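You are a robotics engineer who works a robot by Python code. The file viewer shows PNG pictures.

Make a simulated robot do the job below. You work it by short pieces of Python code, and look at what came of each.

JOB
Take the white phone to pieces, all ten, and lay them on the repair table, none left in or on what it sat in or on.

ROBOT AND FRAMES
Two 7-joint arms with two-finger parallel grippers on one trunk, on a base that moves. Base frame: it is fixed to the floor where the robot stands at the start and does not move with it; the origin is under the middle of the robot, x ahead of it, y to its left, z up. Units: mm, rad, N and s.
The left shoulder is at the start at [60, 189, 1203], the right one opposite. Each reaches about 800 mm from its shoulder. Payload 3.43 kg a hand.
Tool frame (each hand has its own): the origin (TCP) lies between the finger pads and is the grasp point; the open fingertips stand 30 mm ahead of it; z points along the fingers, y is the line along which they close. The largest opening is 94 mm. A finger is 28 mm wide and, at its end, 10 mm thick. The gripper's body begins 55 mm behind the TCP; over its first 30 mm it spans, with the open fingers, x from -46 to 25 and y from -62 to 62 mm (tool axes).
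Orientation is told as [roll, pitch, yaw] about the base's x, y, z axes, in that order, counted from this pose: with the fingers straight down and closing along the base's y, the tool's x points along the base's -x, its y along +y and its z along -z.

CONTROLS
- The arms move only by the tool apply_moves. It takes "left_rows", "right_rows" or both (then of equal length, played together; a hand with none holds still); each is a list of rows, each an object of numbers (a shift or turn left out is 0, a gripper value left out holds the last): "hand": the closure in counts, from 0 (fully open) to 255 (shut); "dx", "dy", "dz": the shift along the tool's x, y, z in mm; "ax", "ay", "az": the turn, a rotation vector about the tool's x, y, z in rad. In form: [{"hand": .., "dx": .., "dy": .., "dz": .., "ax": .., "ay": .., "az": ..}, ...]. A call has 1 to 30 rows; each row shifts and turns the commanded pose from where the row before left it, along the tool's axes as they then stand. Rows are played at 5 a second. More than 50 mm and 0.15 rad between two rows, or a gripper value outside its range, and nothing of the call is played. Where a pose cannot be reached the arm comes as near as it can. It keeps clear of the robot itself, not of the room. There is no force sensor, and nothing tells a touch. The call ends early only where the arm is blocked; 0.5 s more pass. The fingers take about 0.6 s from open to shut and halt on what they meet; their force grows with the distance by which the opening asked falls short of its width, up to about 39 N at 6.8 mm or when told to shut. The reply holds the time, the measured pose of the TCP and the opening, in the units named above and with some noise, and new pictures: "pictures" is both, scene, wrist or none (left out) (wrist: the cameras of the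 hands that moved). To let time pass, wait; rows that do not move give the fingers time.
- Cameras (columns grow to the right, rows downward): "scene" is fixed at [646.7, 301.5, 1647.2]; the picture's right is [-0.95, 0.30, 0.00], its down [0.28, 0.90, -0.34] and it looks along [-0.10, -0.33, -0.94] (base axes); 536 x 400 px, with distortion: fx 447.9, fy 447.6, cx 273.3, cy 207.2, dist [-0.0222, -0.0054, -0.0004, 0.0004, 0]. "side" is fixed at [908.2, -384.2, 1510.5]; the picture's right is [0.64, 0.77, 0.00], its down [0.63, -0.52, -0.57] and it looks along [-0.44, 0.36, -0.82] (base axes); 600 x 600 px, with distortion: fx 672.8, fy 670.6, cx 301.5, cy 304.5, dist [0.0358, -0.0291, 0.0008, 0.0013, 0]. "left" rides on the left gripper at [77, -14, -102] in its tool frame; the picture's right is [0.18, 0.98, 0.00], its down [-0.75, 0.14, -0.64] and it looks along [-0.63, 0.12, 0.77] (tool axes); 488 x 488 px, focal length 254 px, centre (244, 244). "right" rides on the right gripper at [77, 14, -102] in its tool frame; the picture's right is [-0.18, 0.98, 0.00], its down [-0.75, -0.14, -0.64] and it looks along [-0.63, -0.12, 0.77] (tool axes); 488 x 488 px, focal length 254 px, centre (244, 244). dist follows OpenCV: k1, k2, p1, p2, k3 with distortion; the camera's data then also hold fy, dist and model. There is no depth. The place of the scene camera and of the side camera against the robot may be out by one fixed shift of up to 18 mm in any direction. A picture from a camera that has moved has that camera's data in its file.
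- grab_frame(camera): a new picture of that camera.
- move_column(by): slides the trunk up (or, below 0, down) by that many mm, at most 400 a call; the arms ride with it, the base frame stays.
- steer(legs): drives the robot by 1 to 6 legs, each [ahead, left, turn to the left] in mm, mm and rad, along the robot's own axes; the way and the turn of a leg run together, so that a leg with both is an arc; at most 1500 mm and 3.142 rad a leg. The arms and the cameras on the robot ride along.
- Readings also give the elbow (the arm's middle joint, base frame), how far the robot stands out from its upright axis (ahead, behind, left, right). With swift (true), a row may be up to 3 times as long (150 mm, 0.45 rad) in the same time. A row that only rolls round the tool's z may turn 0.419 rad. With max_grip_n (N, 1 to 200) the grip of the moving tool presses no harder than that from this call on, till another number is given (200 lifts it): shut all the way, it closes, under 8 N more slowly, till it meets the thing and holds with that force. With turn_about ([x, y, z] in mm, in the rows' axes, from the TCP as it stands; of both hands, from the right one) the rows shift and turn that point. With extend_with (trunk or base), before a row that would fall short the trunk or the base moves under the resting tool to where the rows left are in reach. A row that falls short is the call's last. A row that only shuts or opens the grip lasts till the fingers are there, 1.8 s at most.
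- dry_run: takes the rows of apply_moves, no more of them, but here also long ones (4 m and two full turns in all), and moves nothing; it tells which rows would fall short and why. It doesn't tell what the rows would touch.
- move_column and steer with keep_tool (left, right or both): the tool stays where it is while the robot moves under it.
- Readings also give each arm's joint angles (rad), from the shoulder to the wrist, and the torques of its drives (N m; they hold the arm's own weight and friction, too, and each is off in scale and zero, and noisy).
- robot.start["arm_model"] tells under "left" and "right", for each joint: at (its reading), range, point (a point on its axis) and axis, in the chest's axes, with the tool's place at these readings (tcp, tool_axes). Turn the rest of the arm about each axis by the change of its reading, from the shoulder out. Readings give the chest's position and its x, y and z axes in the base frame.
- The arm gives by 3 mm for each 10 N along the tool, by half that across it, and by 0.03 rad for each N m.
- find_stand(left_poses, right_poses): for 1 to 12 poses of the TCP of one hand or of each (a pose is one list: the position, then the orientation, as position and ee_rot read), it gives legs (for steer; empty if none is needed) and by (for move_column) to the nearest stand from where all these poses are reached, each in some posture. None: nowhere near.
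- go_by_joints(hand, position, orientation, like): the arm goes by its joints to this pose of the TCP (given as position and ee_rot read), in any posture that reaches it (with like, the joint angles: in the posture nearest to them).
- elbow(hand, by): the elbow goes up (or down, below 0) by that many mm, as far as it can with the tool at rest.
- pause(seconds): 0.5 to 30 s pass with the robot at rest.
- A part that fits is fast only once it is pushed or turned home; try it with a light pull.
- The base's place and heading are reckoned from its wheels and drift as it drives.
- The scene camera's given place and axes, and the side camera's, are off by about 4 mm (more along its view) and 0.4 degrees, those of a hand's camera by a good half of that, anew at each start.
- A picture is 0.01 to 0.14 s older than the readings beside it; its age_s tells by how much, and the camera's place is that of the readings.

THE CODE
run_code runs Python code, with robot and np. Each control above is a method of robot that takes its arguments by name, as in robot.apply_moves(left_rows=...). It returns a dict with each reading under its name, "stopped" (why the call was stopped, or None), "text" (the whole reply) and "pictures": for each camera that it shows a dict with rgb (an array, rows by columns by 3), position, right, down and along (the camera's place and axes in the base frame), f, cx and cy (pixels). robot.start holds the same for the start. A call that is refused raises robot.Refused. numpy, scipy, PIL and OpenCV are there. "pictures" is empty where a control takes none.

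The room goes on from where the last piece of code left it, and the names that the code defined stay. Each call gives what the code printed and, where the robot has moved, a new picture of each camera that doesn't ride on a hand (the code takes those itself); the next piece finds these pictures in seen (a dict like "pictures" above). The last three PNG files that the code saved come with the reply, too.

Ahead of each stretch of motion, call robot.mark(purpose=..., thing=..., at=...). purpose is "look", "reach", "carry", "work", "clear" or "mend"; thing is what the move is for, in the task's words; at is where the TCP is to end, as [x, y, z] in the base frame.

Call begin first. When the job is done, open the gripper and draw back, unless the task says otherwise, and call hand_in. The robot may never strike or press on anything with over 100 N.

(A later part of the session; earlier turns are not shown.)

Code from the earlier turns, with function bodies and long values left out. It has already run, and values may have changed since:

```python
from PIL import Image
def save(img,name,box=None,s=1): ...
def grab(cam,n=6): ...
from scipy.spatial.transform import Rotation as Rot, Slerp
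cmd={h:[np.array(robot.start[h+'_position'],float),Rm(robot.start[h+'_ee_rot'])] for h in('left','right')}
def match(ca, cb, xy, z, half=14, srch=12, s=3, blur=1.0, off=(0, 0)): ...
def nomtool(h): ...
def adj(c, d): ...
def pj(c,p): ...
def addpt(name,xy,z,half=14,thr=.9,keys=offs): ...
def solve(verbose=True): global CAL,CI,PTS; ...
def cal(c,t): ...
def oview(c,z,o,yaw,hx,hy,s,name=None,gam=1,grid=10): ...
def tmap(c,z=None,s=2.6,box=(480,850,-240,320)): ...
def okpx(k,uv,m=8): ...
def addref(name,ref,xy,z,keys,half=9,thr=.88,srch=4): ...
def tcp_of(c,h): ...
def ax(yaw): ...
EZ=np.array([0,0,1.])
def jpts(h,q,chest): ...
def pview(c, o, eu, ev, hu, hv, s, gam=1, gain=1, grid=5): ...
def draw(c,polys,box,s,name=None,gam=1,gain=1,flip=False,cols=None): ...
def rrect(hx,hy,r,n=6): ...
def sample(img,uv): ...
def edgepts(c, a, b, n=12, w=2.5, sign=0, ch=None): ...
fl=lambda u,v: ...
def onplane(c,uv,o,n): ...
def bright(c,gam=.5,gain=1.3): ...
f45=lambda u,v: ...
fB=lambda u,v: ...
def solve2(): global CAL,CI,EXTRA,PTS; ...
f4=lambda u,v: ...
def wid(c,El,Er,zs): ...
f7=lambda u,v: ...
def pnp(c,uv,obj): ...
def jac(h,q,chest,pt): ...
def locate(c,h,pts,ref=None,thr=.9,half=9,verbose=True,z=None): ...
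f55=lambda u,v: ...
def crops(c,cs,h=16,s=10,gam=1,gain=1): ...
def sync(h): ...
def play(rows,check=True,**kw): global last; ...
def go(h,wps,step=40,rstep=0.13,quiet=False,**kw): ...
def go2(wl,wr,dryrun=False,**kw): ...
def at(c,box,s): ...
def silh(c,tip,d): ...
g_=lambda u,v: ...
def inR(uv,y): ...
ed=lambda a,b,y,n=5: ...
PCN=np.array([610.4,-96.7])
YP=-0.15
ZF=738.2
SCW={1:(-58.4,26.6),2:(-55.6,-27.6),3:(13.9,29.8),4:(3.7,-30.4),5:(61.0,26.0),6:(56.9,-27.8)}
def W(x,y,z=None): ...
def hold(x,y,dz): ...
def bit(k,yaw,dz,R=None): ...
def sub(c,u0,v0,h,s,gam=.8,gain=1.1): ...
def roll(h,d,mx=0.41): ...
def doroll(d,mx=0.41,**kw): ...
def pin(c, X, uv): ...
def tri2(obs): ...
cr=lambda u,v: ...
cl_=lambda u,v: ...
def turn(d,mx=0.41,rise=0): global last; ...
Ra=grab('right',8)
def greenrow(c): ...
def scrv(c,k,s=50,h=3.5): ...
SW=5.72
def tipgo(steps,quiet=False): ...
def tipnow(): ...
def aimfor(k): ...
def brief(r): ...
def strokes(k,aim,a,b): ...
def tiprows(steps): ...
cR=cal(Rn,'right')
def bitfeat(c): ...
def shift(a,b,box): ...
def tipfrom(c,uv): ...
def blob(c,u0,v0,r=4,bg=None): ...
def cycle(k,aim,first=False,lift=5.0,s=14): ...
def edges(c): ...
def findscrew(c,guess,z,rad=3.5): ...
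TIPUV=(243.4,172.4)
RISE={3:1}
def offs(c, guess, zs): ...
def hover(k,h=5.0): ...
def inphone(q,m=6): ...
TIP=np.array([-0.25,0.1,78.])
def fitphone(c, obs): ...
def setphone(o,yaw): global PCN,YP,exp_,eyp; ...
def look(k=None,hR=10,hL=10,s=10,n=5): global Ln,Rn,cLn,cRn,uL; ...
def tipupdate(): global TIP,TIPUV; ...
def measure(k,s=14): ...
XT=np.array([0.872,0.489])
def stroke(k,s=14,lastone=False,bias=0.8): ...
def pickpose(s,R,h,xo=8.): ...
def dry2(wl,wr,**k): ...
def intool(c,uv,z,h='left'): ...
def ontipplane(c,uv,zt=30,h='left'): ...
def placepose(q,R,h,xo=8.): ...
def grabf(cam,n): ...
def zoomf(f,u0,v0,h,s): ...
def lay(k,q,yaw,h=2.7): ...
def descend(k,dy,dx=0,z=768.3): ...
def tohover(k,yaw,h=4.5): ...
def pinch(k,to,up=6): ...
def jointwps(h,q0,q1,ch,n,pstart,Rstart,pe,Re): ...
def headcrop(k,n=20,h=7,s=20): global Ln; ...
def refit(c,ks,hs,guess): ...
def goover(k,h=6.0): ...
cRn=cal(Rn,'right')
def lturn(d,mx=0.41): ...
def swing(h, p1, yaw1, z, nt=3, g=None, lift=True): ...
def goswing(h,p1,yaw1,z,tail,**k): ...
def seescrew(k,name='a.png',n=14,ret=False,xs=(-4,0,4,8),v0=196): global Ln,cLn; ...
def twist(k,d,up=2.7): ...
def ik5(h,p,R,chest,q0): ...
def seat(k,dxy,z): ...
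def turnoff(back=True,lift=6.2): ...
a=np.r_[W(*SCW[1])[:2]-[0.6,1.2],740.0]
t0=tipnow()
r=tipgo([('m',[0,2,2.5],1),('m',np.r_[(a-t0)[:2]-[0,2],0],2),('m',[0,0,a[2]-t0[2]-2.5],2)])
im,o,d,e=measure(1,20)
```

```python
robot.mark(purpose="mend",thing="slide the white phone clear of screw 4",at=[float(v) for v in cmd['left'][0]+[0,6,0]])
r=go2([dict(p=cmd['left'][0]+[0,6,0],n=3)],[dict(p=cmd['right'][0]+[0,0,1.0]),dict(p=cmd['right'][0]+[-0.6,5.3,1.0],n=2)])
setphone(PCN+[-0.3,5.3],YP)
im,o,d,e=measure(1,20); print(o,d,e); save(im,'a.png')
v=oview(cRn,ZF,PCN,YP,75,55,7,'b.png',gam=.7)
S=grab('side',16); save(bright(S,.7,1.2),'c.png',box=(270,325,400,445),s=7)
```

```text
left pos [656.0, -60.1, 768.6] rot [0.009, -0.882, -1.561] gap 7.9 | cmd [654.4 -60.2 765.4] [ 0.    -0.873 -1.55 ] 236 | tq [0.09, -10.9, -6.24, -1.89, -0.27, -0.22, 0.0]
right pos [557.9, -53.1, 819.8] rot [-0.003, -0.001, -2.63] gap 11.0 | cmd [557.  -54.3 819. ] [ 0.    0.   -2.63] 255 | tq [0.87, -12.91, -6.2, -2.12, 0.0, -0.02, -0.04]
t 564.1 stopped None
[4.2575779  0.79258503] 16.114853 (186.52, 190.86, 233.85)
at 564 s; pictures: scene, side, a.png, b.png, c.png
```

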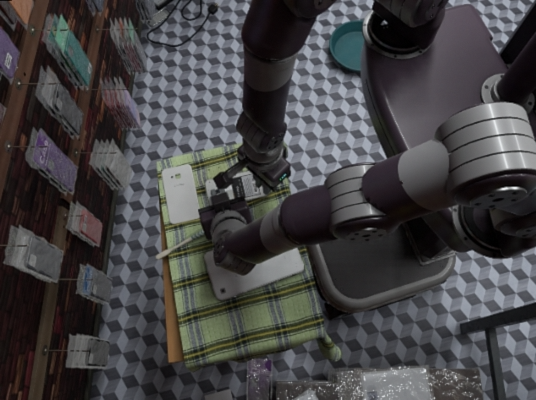

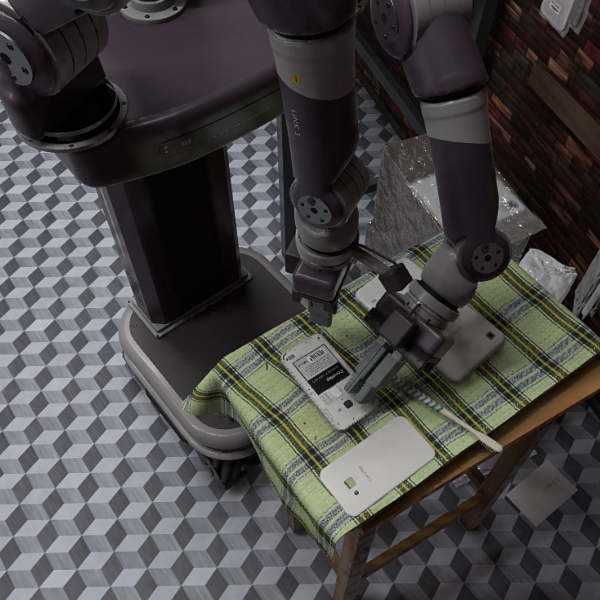

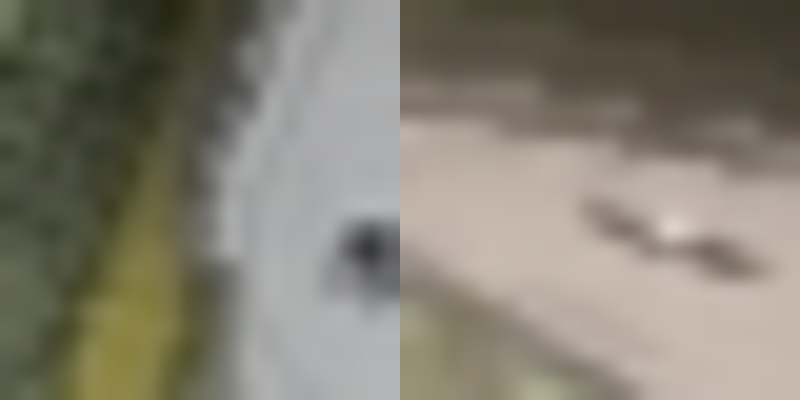

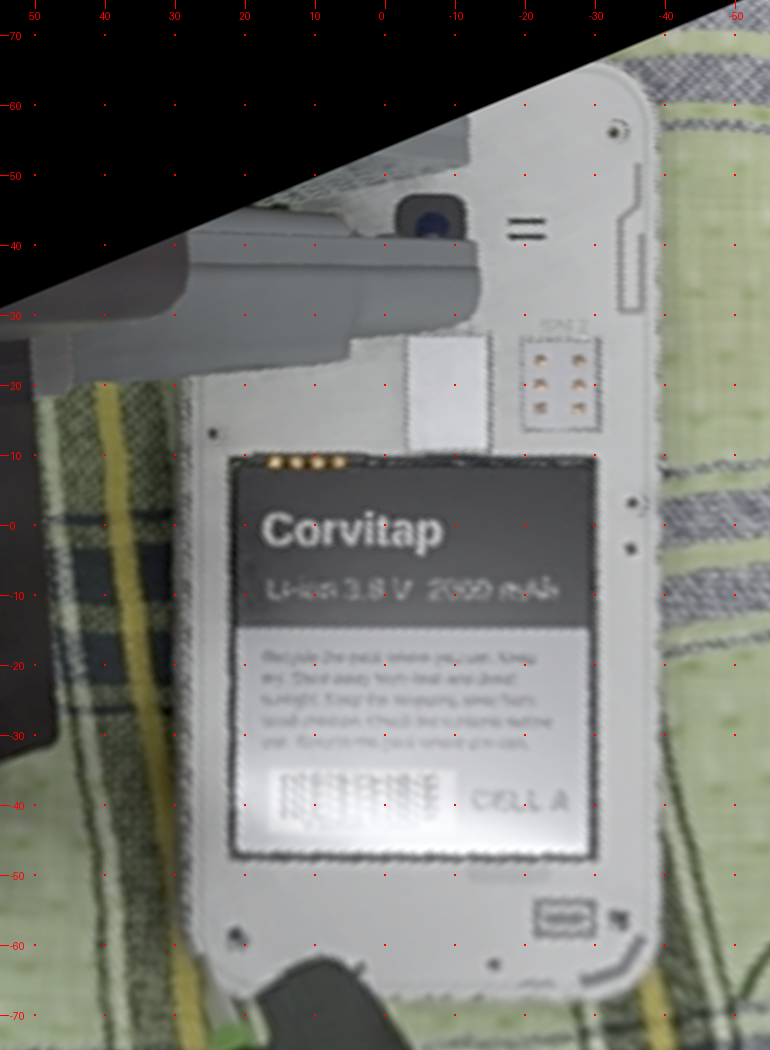

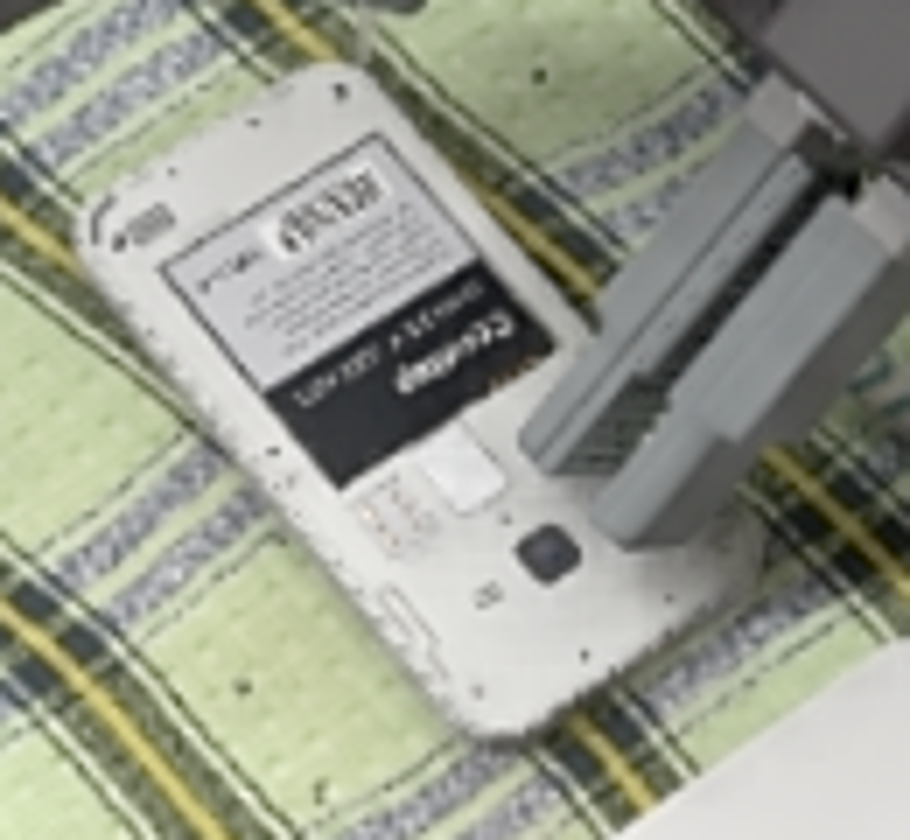

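```python
setphone(PCN+[0.0,-5.3-0.3],YP+0.0)
g=onplane(cRn,[(251.2,173.4)],np.array([0,0,ZF-.3]),EZ)[0]
o,sp,t,uv,d=offs(cRn,g,ZF-.3); print(o,uv,d,sp,W(*SCW[1]))
save(seat(1,o+0.4*XT,734.6),'a.png')
```

```text
[ 0.03659508 -6.04988118] [251.09019971 173.44193231] 51.49044 [556.0398653 -59.1108534 737.9      ] [557.18147475 -59.20631146 738.2       ]
[-0.04, -10.55, -5.38, -1.89, 0.31, -0.07, -0.28] [558.3, -59.4, 815.9] [556.6 -60.7 734.6]
at 565 s; pictures: scene, side, a.png
```

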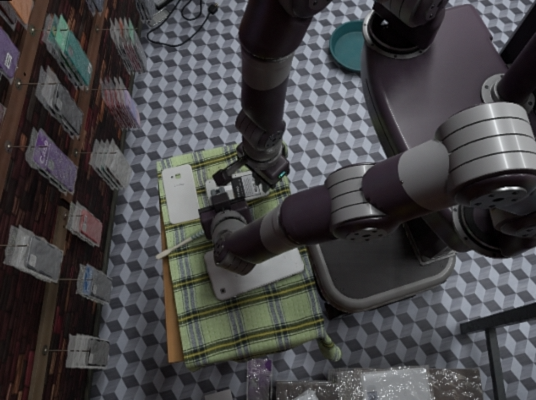

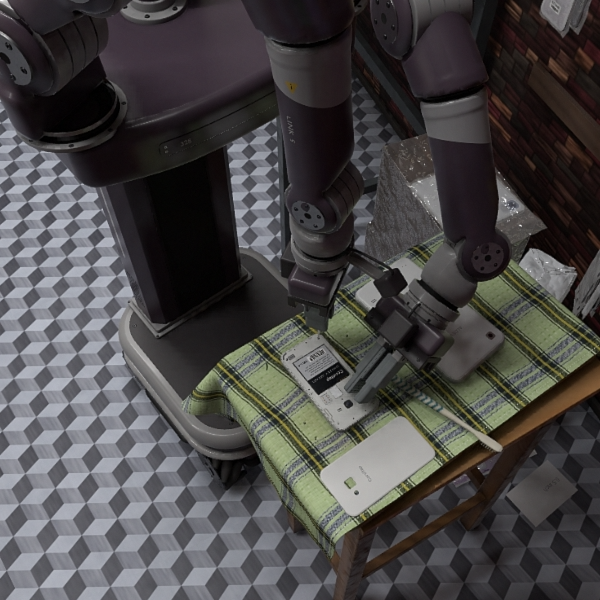

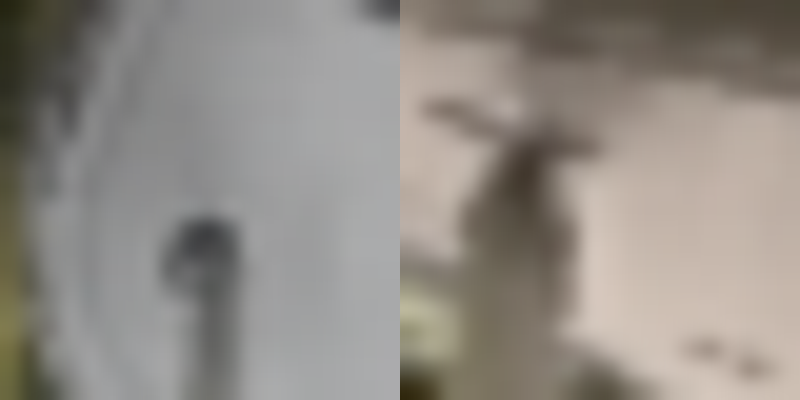

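```python
def stroke2(k,s=14,last_=False,gain=.75,bias=.4):
    i=RISE[k]; i0,o,d,e=measure(k,s); assert d>15 and np.linalg.norm(o)<4.5,(o,d)
    z=734.6+min(max(0,0.27*i-0.25),1.2); aim=np.r_[tipnow()[:2]+gain*(o+bias*XT),z]; d_=aim-tipnow()
    robot.mark(purpose="work",thing=f"screw {k} of the white phone",at=[float(v) for v in (aim+[0,0,78])])
    r=tipgo([('m',d_*[1,1,.2],1),('m',d_*[0,0,.8],2)],True); print(i,'off',o.round(1),'aim',aim.round(1),'tq',r['right_joint torques'][1:4],end=' ')
    i1=look(k,s=s,n=8); turnoff(back=not last_,lift=6.2); RISE[k]+=1
    return np.hstack([i0,i1])
turnoff(); RISE[1]=1
save(np.vstack([stroke2(1) for j in range(3)]),'a.png')
```

```text
t 571.4 [557.1, -60.2, 818.7] [0.017, 0.136, 3.025] 1110.6
1 off [0.8 0.9] aim [557.4 -59.9 734.6] tq [-10.45, -5.12, -2.13] t 580.1 [558.4, -58.8, 820.3] [0.019, 0.168, 3.019] 1111.5
2 off [1.3 2.1] aim [557.7 -58.7 734.9] tq [-10.32, -5.45, -1.94] t 587.5 [558.7, -57.0, 820.7] [0.012, 0.185, 3.032] 1111.5
3 off [0.6 0.8] aim [558.6 -57.8 735.2] tq [-10.21, -5.46, -1.71] t 595.6 [560.6, -54.8, 819.4] [0.01, 0.201, 3.035] 1111.5
at 596 s; pictures: scene, side, a.png
```

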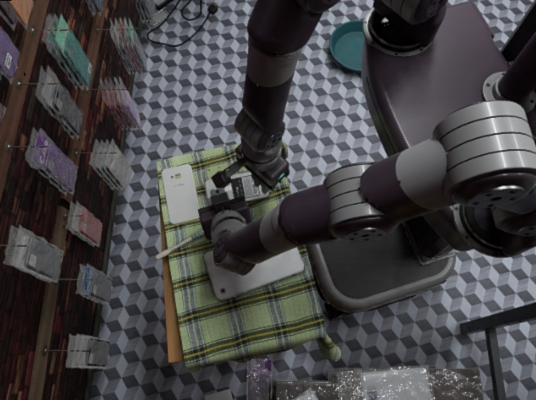

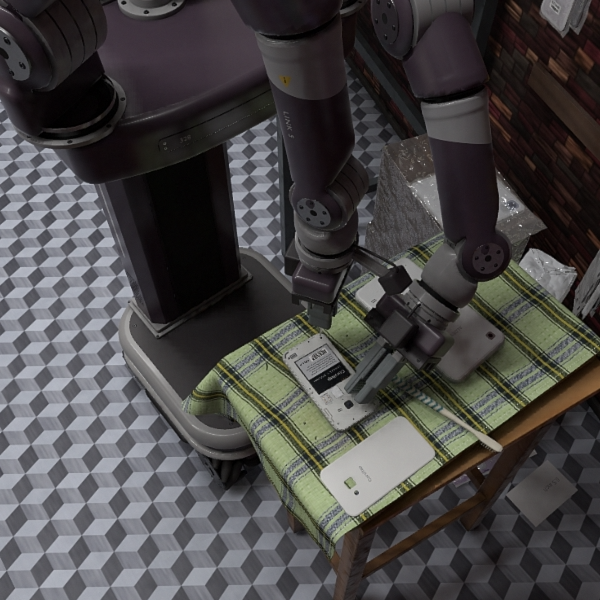

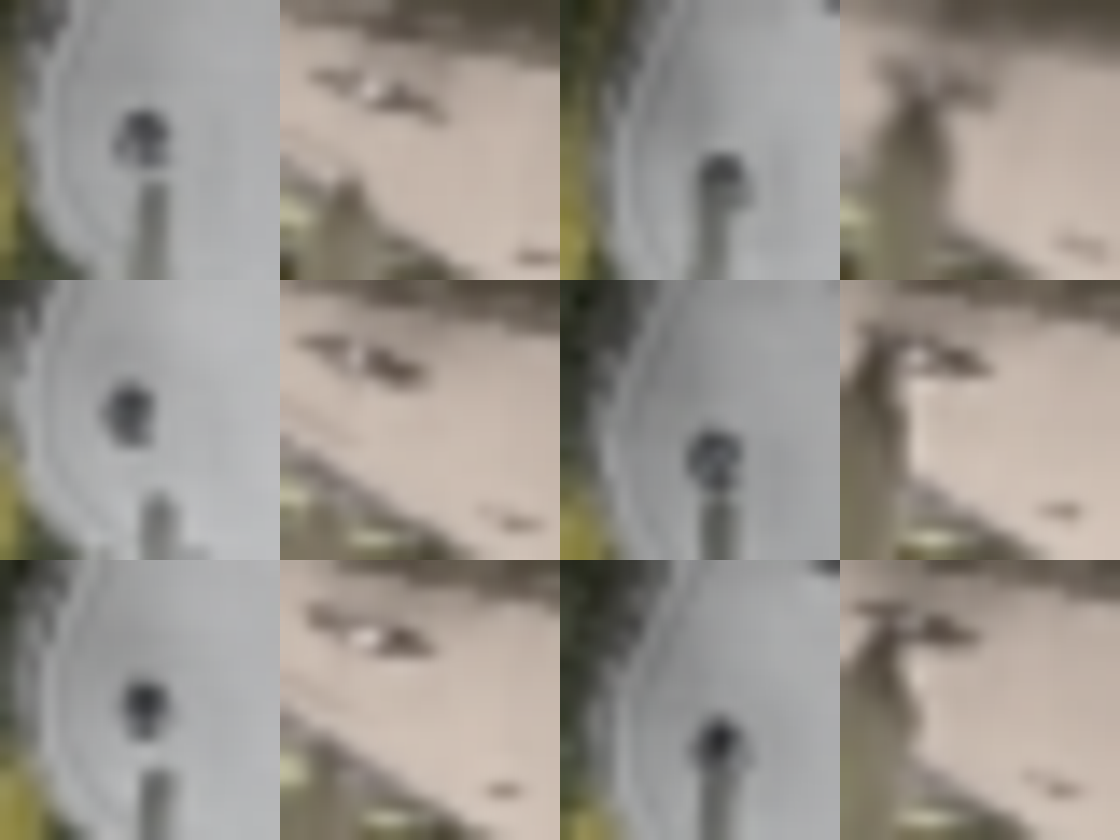

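```python
im,o,d,e=measure(1,20); print(o,d,e,TIP,TIPUV,tcp_of(cRn,'right')[0],cmd['right'][0]); save(im,'a.png')
Rn=grab('right',14); Ln=grab('left',14); cLn=cal(Ln,'left')
save(np.hstack([np.array(Image.fromarray(bright(c,.5,1.3)).crop((215,160,270,300)).resize((385,980),Image.BICUBIC)) for c in (Ra,cR,Rn)]),'b.png')
save(bright(Ln,.7,1.2),'c.png',box=(0,115,110,290),s=6)
```

```text
[0.24126524 0.02988504] 53.804146 (187.17, 191.76, 232.51) [-1.903  0.1   78.   ] (243.78281875235555, 174.44478404513848) [560.56869473 -55.54013038 819.66164916] [560.1144672  -56.88258763 819.36      ]
at 596 s; pictures: a.png, b.png, c.png
```

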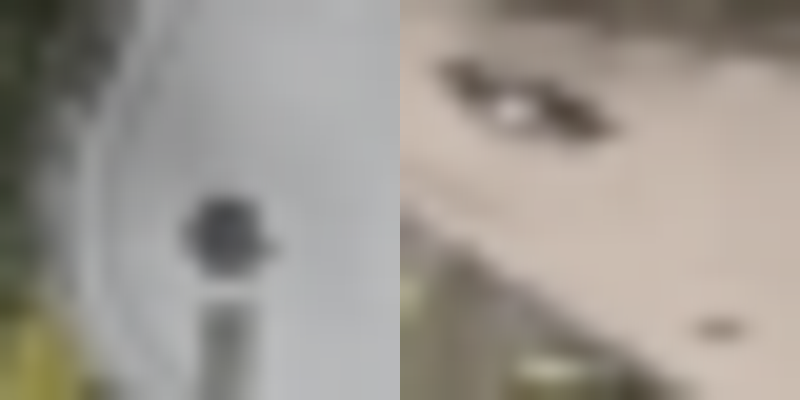

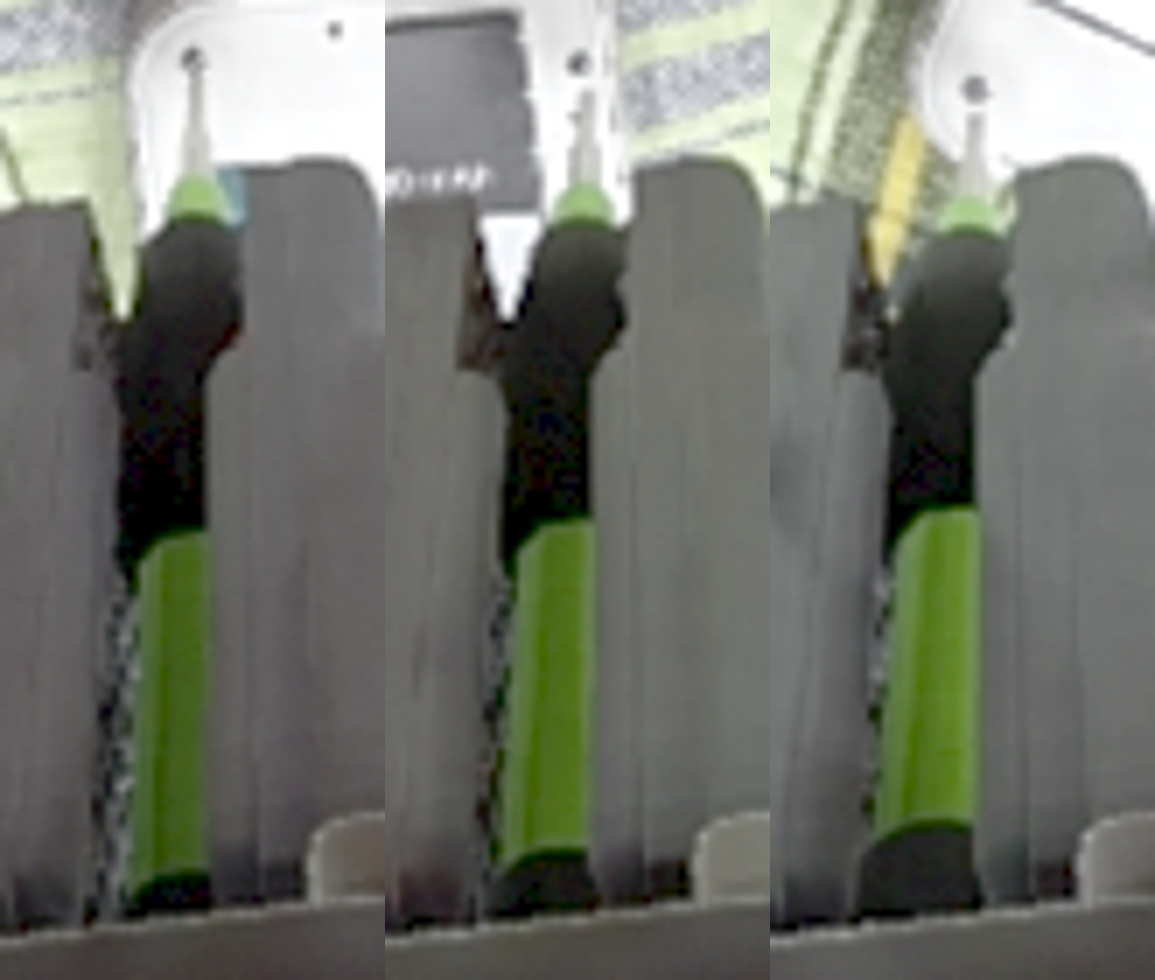

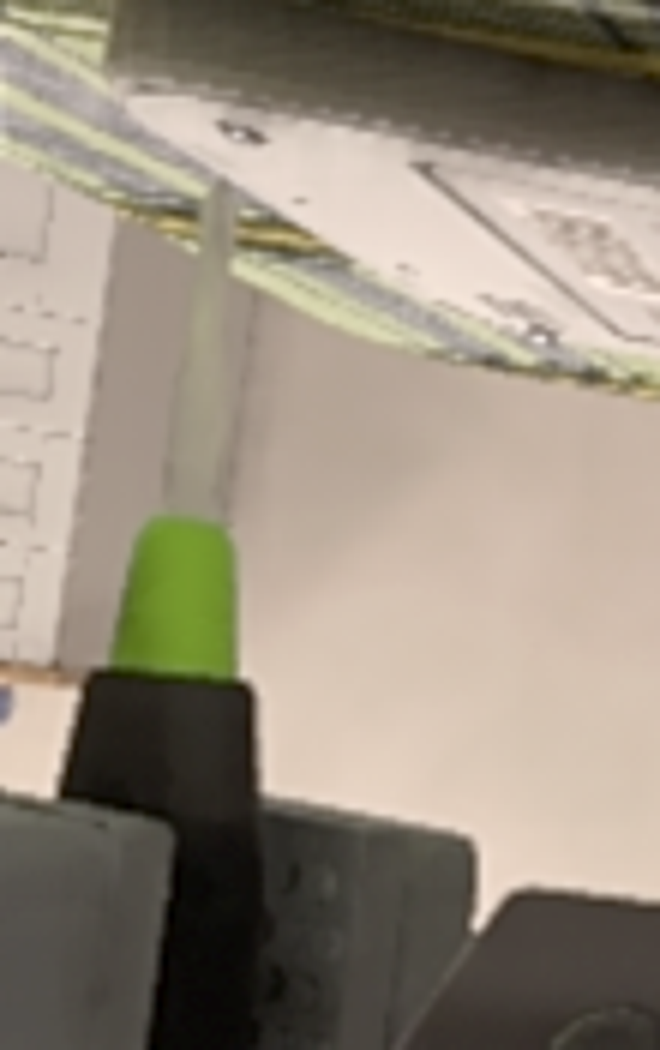

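```python
def tipupdate():
    global TIP,TIPUV
    e=edges(Rn)
    if e[2] is not None: TIP=np.array([np.clip(-1.0+1.05*(e[2]-233.8),-4.5,1.5),0.0,78.])
    p,R=tcp_of(cRn,'right'); TIPUV=tuple(pj(cRn,p+R@TIP)[0]); return e
print(tipupdate(),TIP,TIPUV)
YT=np.array([0.489,-0.872])
save(seat(1,0.8*XT+0.45*YT,735.1),'a.png')
```

```text
(187.18, 191.76, 232.51) [-2.3545  0.     78.    ] (243.76248518758808, 175.02382558802978)
[0.21, -9.4, -5.65, -2.42, 0.11, -0.41, -0.19] [561.2, -55.4, 816.1] [559.  -58.  735.1]
at 597 s; pictures: scene, side, a.png
```

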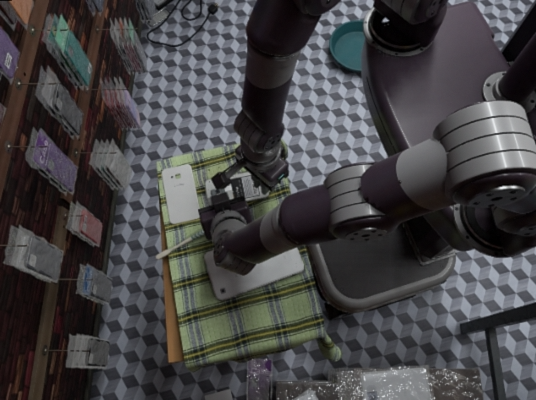

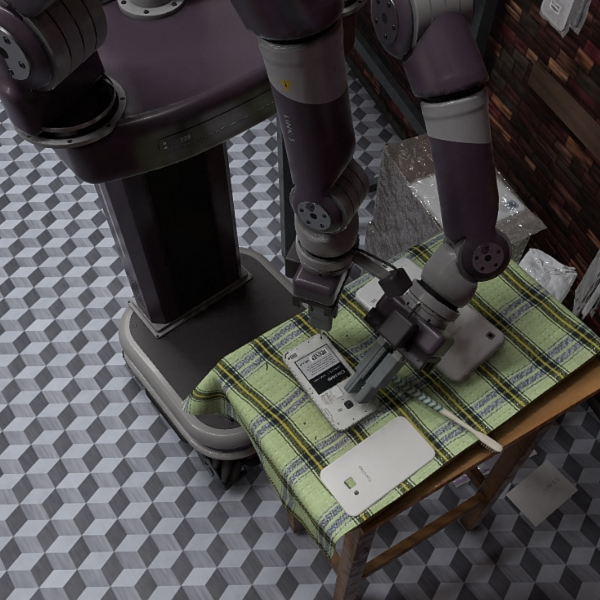

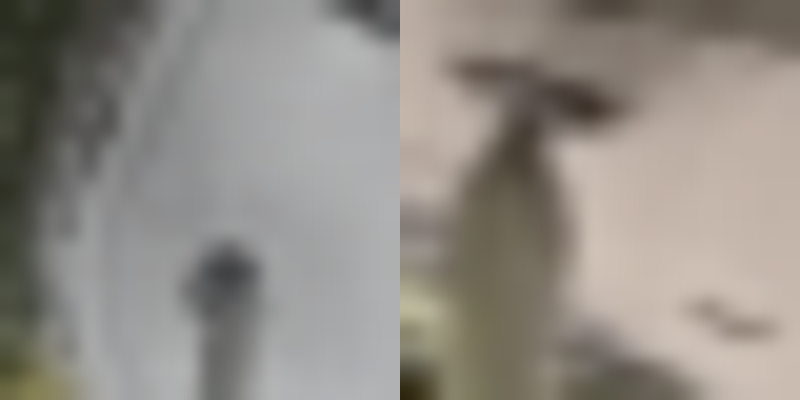

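```python
def tiprows(steps):
    p,R=cmd['right']; t_=p+R@TIP; rows=[]; mx=min(0.415,0.97/max(np.hypot(*TIP[:2]),.1))
    for s in steps:
        if s[0]=='m':
            a=(s[3] if len(s)>3 else 0.)/s[2]
            for i in range(s[2]):
                d=R.T@np.array(s[1],float)/s[2]; row=dict(dx=float(d[0]),dy=float(d[1]),dz=float(d[2]))
                if a: row['az']=float(-a); R=R@Rot.from_rotvec([0,0,-a]).as_matrix()
                rows.append(row)
            t_=t_+np.array(s[1],float)
        else:
            rows+=roll('right',s[1],mx); R=R@Rot.from_rotvec([0,0,-s[1]]).as_matrix()
    return rows,t_-R@TIP,R
def turnoff(back=True,lift=6.2):
    st=[('r',SW-0.29),('m',[0,0,lift],2,0.29)]
    if back and len(tiprows(st+[('r',-SW)])[0])<=30: r=tipgo(st+[('r',-SW)],True)
    else:
        r=tipgo(st,True)
        if back: r=tipgo([('r',-SW)],True)
    print('t',r['clock'],r['right_position'],r['chest position'][2])
turnoff(); RISE[1]=4
im,o,d,e=measure(1,20); print(o,d,e,TIP,TIPUV); save(im,'a.png')
```

```text
t 603.2 [561.5, -56.7, 819.2] 1110.7
[1.2123525 1.8877839] 55.34092 (187.3, 191.91, 232.05) [-2.8375  0.     78.    ] (243.88026136941792, 175.6171148119882)
at 603 s; pictures: scene, side, a.png
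```

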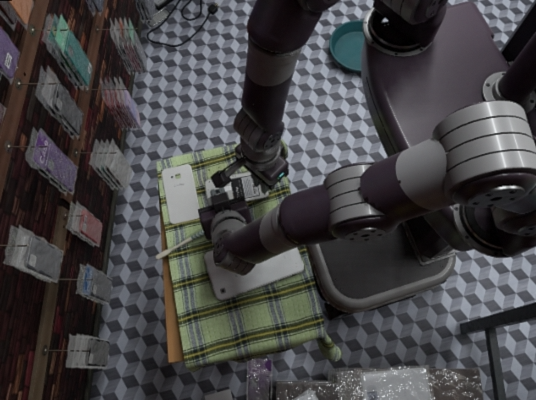

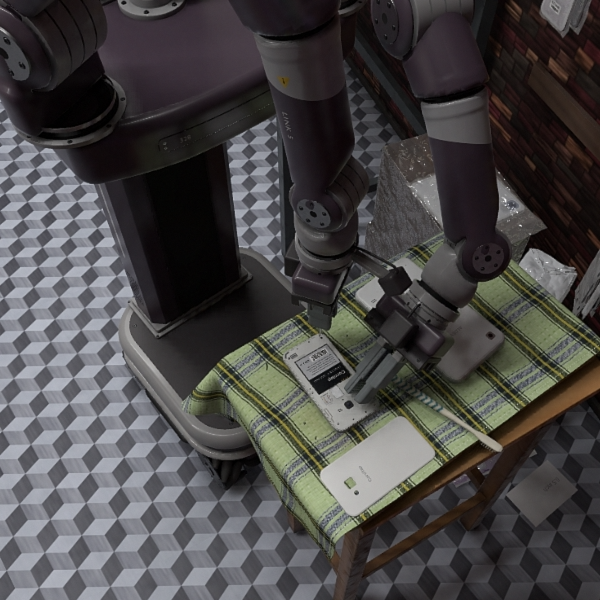

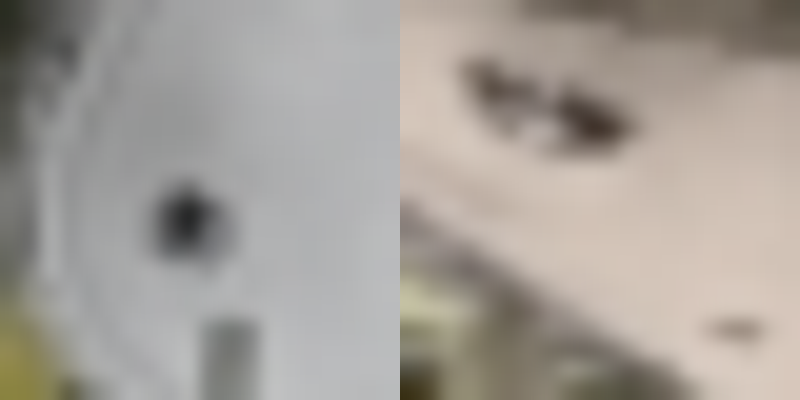

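```python
save(seat(1,o+0.55*XT+0.3*YT,736.0),'a.png')
```

```text
[0.1, -10.46, -6.29, -2.53, -0.09, -0.46, -0.03] [562.3, -53.7, 816.2] [560.4 -56.4 736. ]
at 604 s; pictures: scene, side, a.png
```

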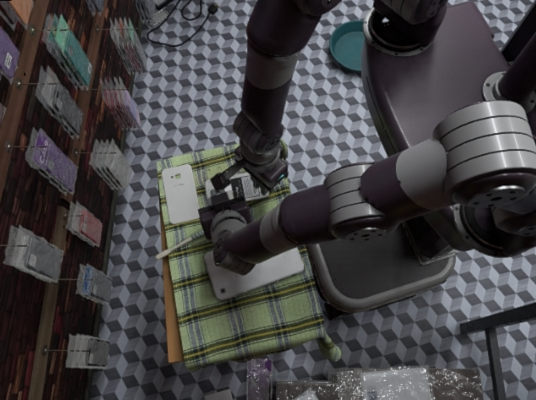

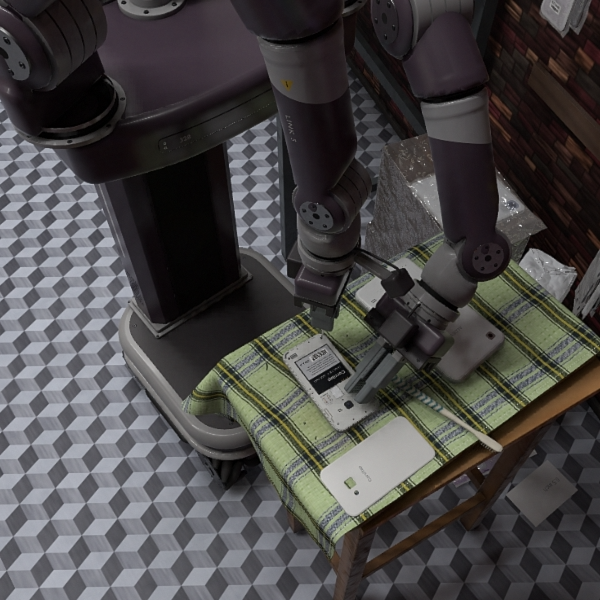

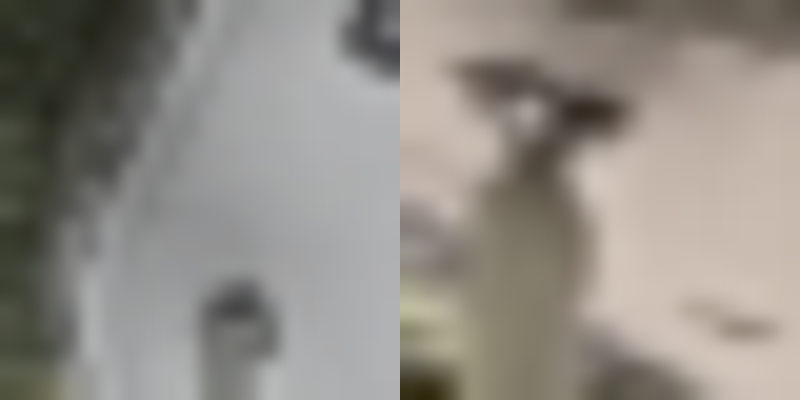

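```python
import inspect
robot.mark(purpose="work",thing="screw 1 of the white phone",at=[float(v) for v in cmd['right'][0]])
turnoff(); RISE[1]+=1; im,o,d,e=measure(1,20); print(o,d,e,TIP); save(im,'a.png')
```

```text
t 612.7 [562.8, -55.3, 820.1] 1110.7
[-2.04193912 -0.77071714] 37.009644 (186.87, 191.62, 233.22) [-1.609  0.    78.   ]
at 613 s; pictures: scene, side, a.png
```

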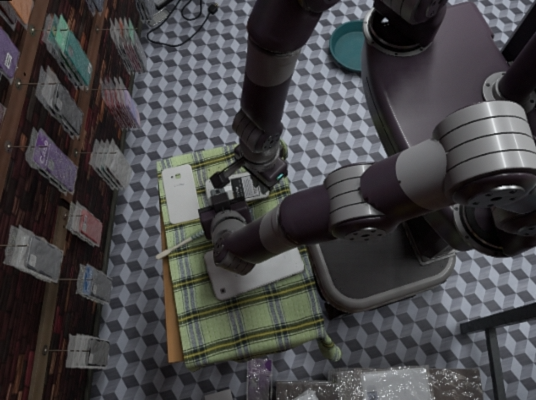

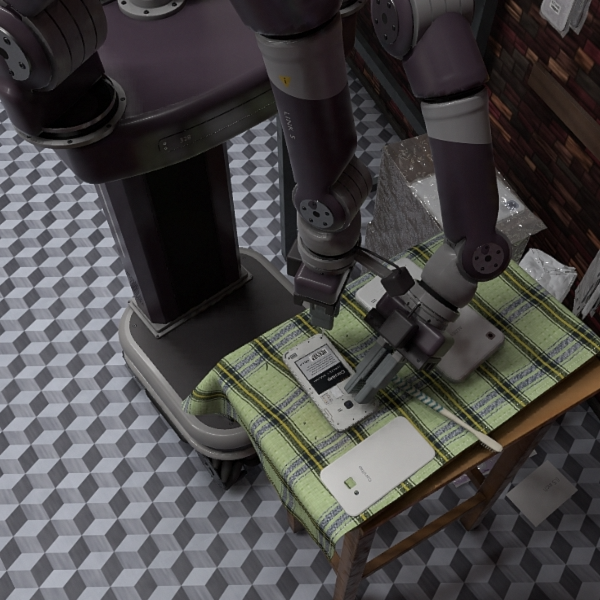

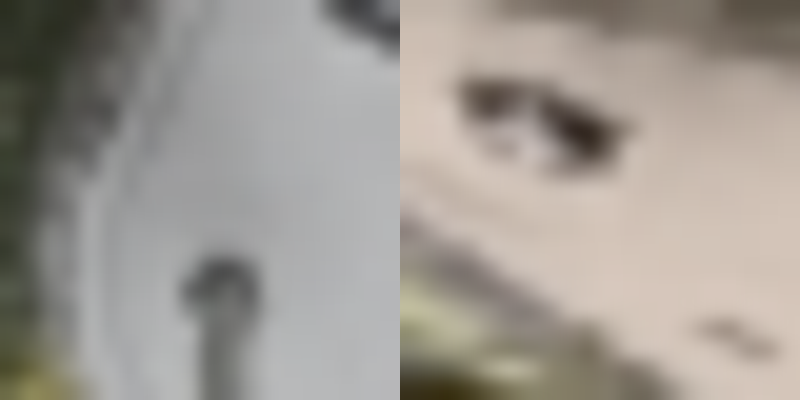

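```python
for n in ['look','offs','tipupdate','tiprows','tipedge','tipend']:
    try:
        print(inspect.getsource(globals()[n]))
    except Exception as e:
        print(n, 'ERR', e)
print(XT,YT,tipnow())
f=grabf('right',12); save(zoomf(f,*[int(v) for v in pj(cRn,tipnow())[0]],25,16),'a.png')
```

```text
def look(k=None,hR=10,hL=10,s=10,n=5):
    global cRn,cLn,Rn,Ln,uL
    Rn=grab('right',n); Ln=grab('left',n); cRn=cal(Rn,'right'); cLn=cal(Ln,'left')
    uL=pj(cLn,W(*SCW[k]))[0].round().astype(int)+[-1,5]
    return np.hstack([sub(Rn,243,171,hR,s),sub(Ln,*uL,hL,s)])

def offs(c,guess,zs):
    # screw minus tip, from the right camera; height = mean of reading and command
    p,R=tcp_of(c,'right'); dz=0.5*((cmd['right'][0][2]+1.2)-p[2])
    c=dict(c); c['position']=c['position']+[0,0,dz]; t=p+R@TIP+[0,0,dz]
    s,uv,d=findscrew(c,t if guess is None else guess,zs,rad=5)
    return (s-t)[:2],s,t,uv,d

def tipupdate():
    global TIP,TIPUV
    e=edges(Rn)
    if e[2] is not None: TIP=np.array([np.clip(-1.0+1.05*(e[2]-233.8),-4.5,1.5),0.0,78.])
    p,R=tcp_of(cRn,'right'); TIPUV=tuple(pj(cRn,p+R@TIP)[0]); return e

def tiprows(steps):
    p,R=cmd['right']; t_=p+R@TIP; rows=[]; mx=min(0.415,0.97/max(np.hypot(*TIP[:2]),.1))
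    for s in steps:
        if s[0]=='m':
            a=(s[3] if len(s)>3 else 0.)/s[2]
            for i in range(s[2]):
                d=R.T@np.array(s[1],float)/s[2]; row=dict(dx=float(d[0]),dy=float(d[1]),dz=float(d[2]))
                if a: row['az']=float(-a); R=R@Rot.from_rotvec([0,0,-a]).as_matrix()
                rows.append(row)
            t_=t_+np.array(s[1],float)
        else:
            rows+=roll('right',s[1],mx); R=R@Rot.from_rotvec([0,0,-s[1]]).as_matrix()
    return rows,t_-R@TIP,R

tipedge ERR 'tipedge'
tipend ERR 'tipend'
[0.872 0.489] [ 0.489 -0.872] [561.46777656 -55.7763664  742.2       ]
at 613 s; pictures: a.png
```

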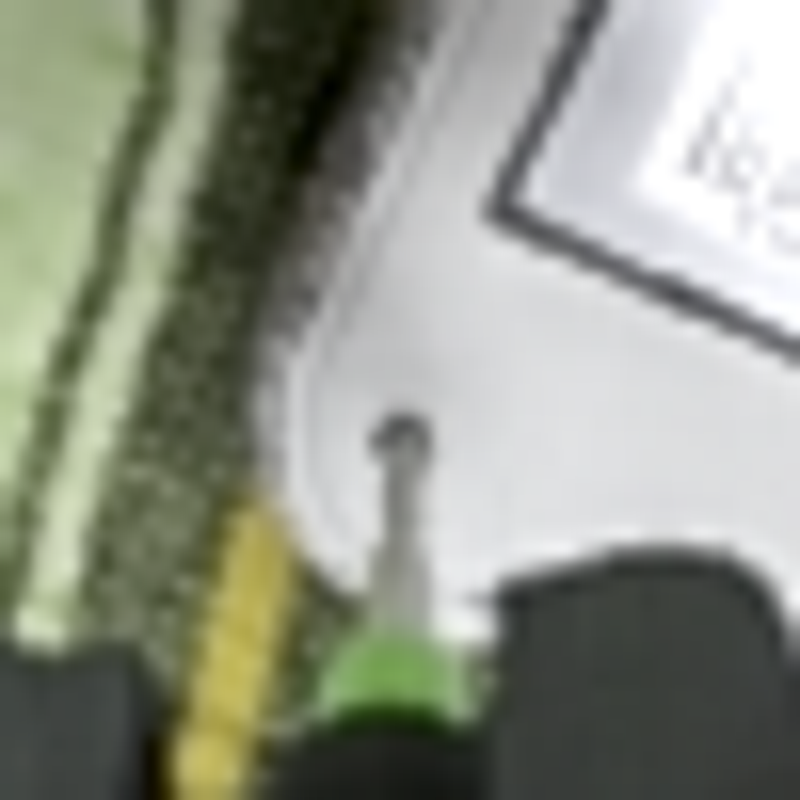

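```python
save(seat(1,o+0.4*XT+0.2*YT,736.1),'a.png'); print(edges(Rn))
```

```text
[-0.03, -9.95, -6.29, -2.79, -0.12, -0.45, -0.03] [561.8, -54.4, 816.5] [559.9 -56.5 736.1]
(186.91, 191.63, 233.22)
at 614 s; pictures: scene, side, a.png
```

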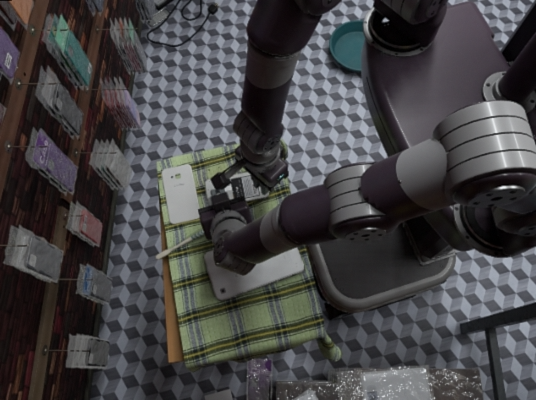

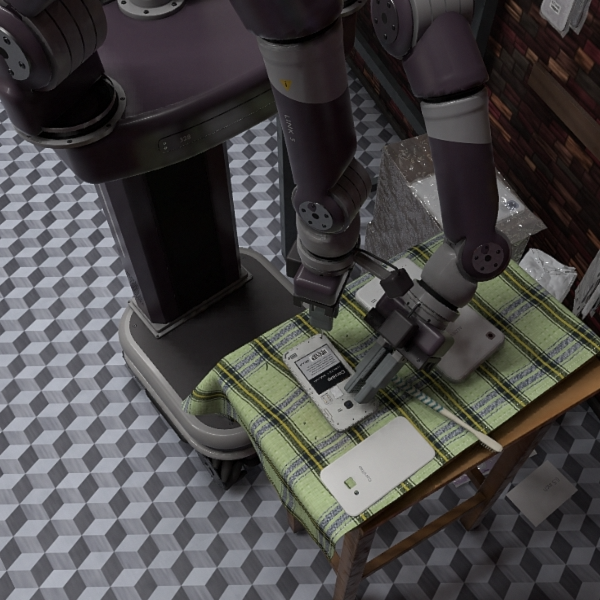

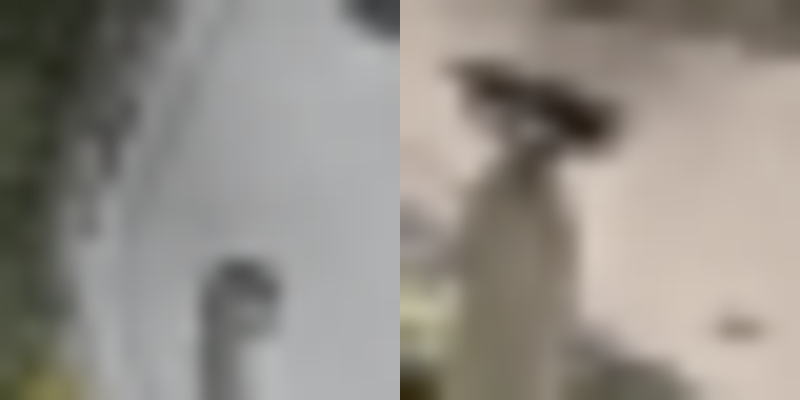

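```python
r=tipgo([('m',[*(0.4*YT),2.0],1),('m',[*(0.3*YT),-2.0],2)],True); print(r['right_joint torques'],r['right_position'])
save(look(1,s=20,n=12),'a.png')
```

```text
[0.85, -10.76, -5.84, -1.87, -0.02, 0.19, -0.09] [562.2, -55.8, 816.1]
at 615 s; pictures: scene, side, a.png
```

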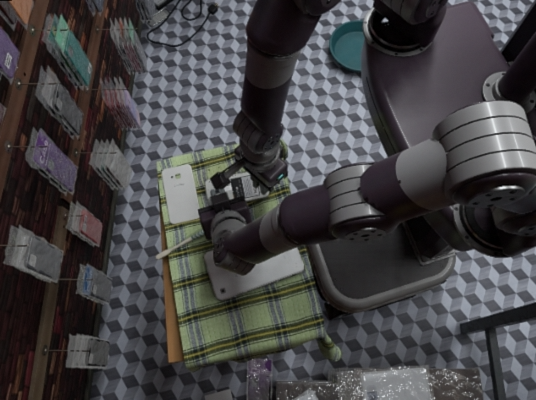

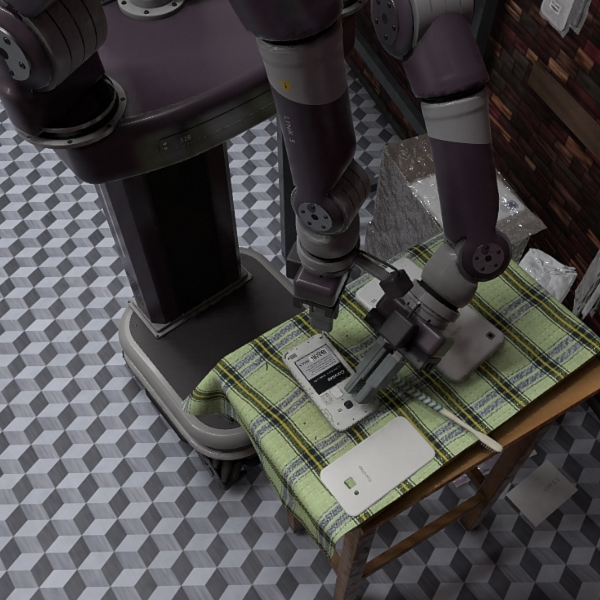

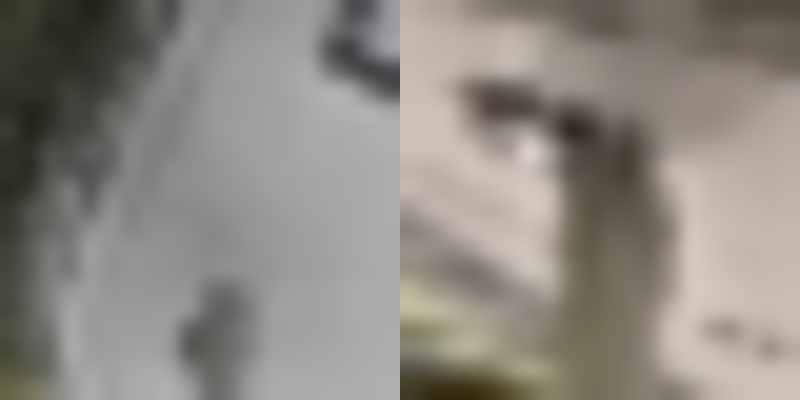

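```python
dd=-0.9*XT-0.7*YT
r=tipgo([('m',[0,0,3.5],1),('m',[*dd,0],1),('m',[0,0,-3.5],3)],True); print(r['right_joint torques'],r['right_position'],tipnow())
save(look(1,s=20,n=12),'a.png')
```

```text
[0.53, -10.28, -6.36, -2.88, -0.03, -0.4, -0.04] [559.9, -56.2, 816.8] [559.08763744 -56.96598354 736.1       ]
at 616 s; pictures: scene, side, a.png
```

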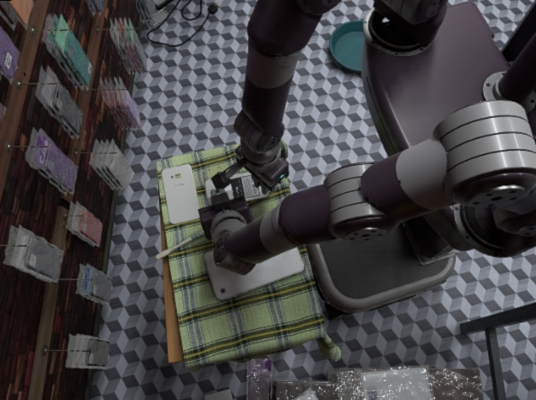

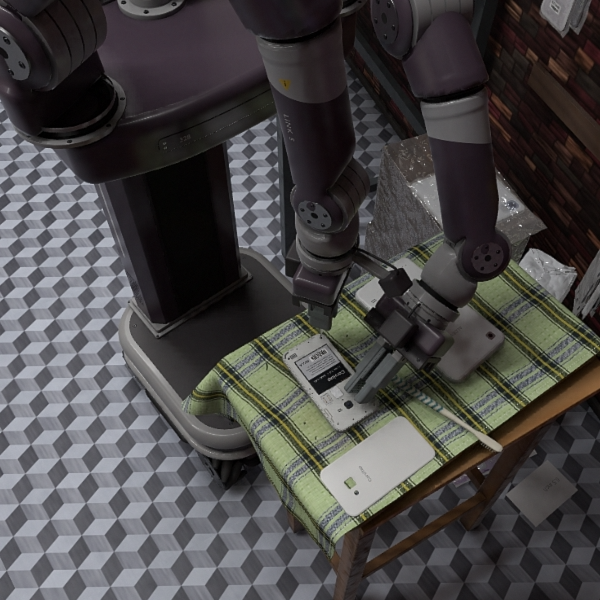

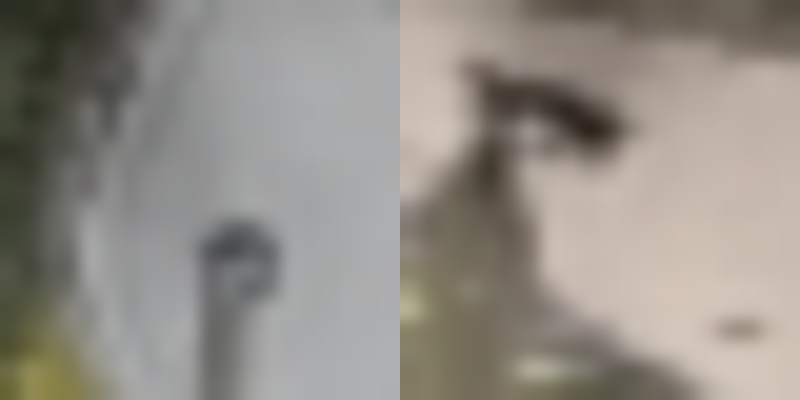

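```python
dd=0.8*XT+0.3*YT
r=tipgo([('m',[*dd,1.5],1),('m',[0,0,-1.5],2)],True); print(r['right_joint torques'],r['right_position'],tipnow())
save(look(1,s=20,n=12),'a.png')
```

```text
[0.89, -9.79, -4.93, -1.42, 0.02, 0.05, -0.07] [562.4, -54.8, 816.5] [559.93193744 -56.83638354 736.1       ]
at 617 s; pictures: scene, side, a.png
```

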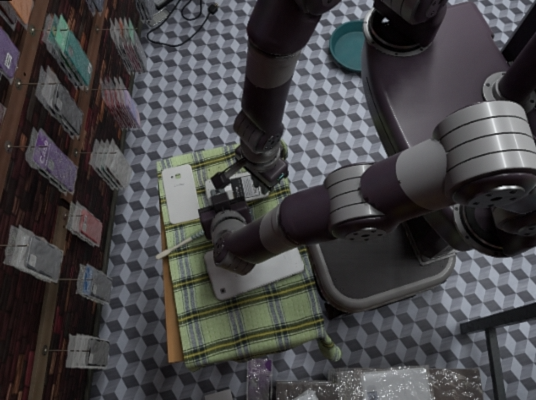

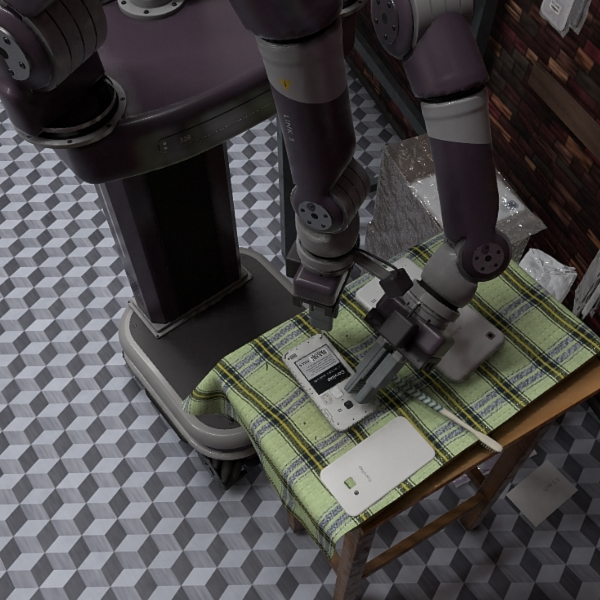

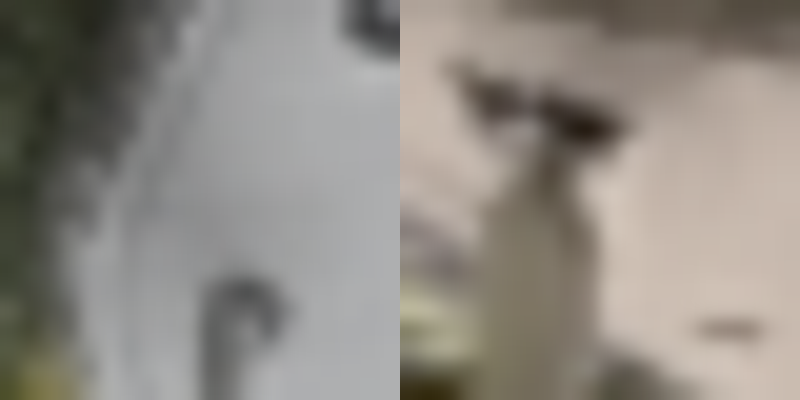

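```python
turnoff(); RISE[1]+=1; im,o,d,e=measure(1,20); print(o,d,e,TIP,tipnow()); save(im,'a.png')
```

```text
t 624.0 [560.9, -55.3, 821.8] 1110.7
[-1.17084398 -1.11085346] 43.511963 (186.6, 191.39, 233.73) [-1.0735  0.     78.    ] [560.39887518 -56.57422062 742.3       ]
at 624 s; pictures: scene, side, a.png
```

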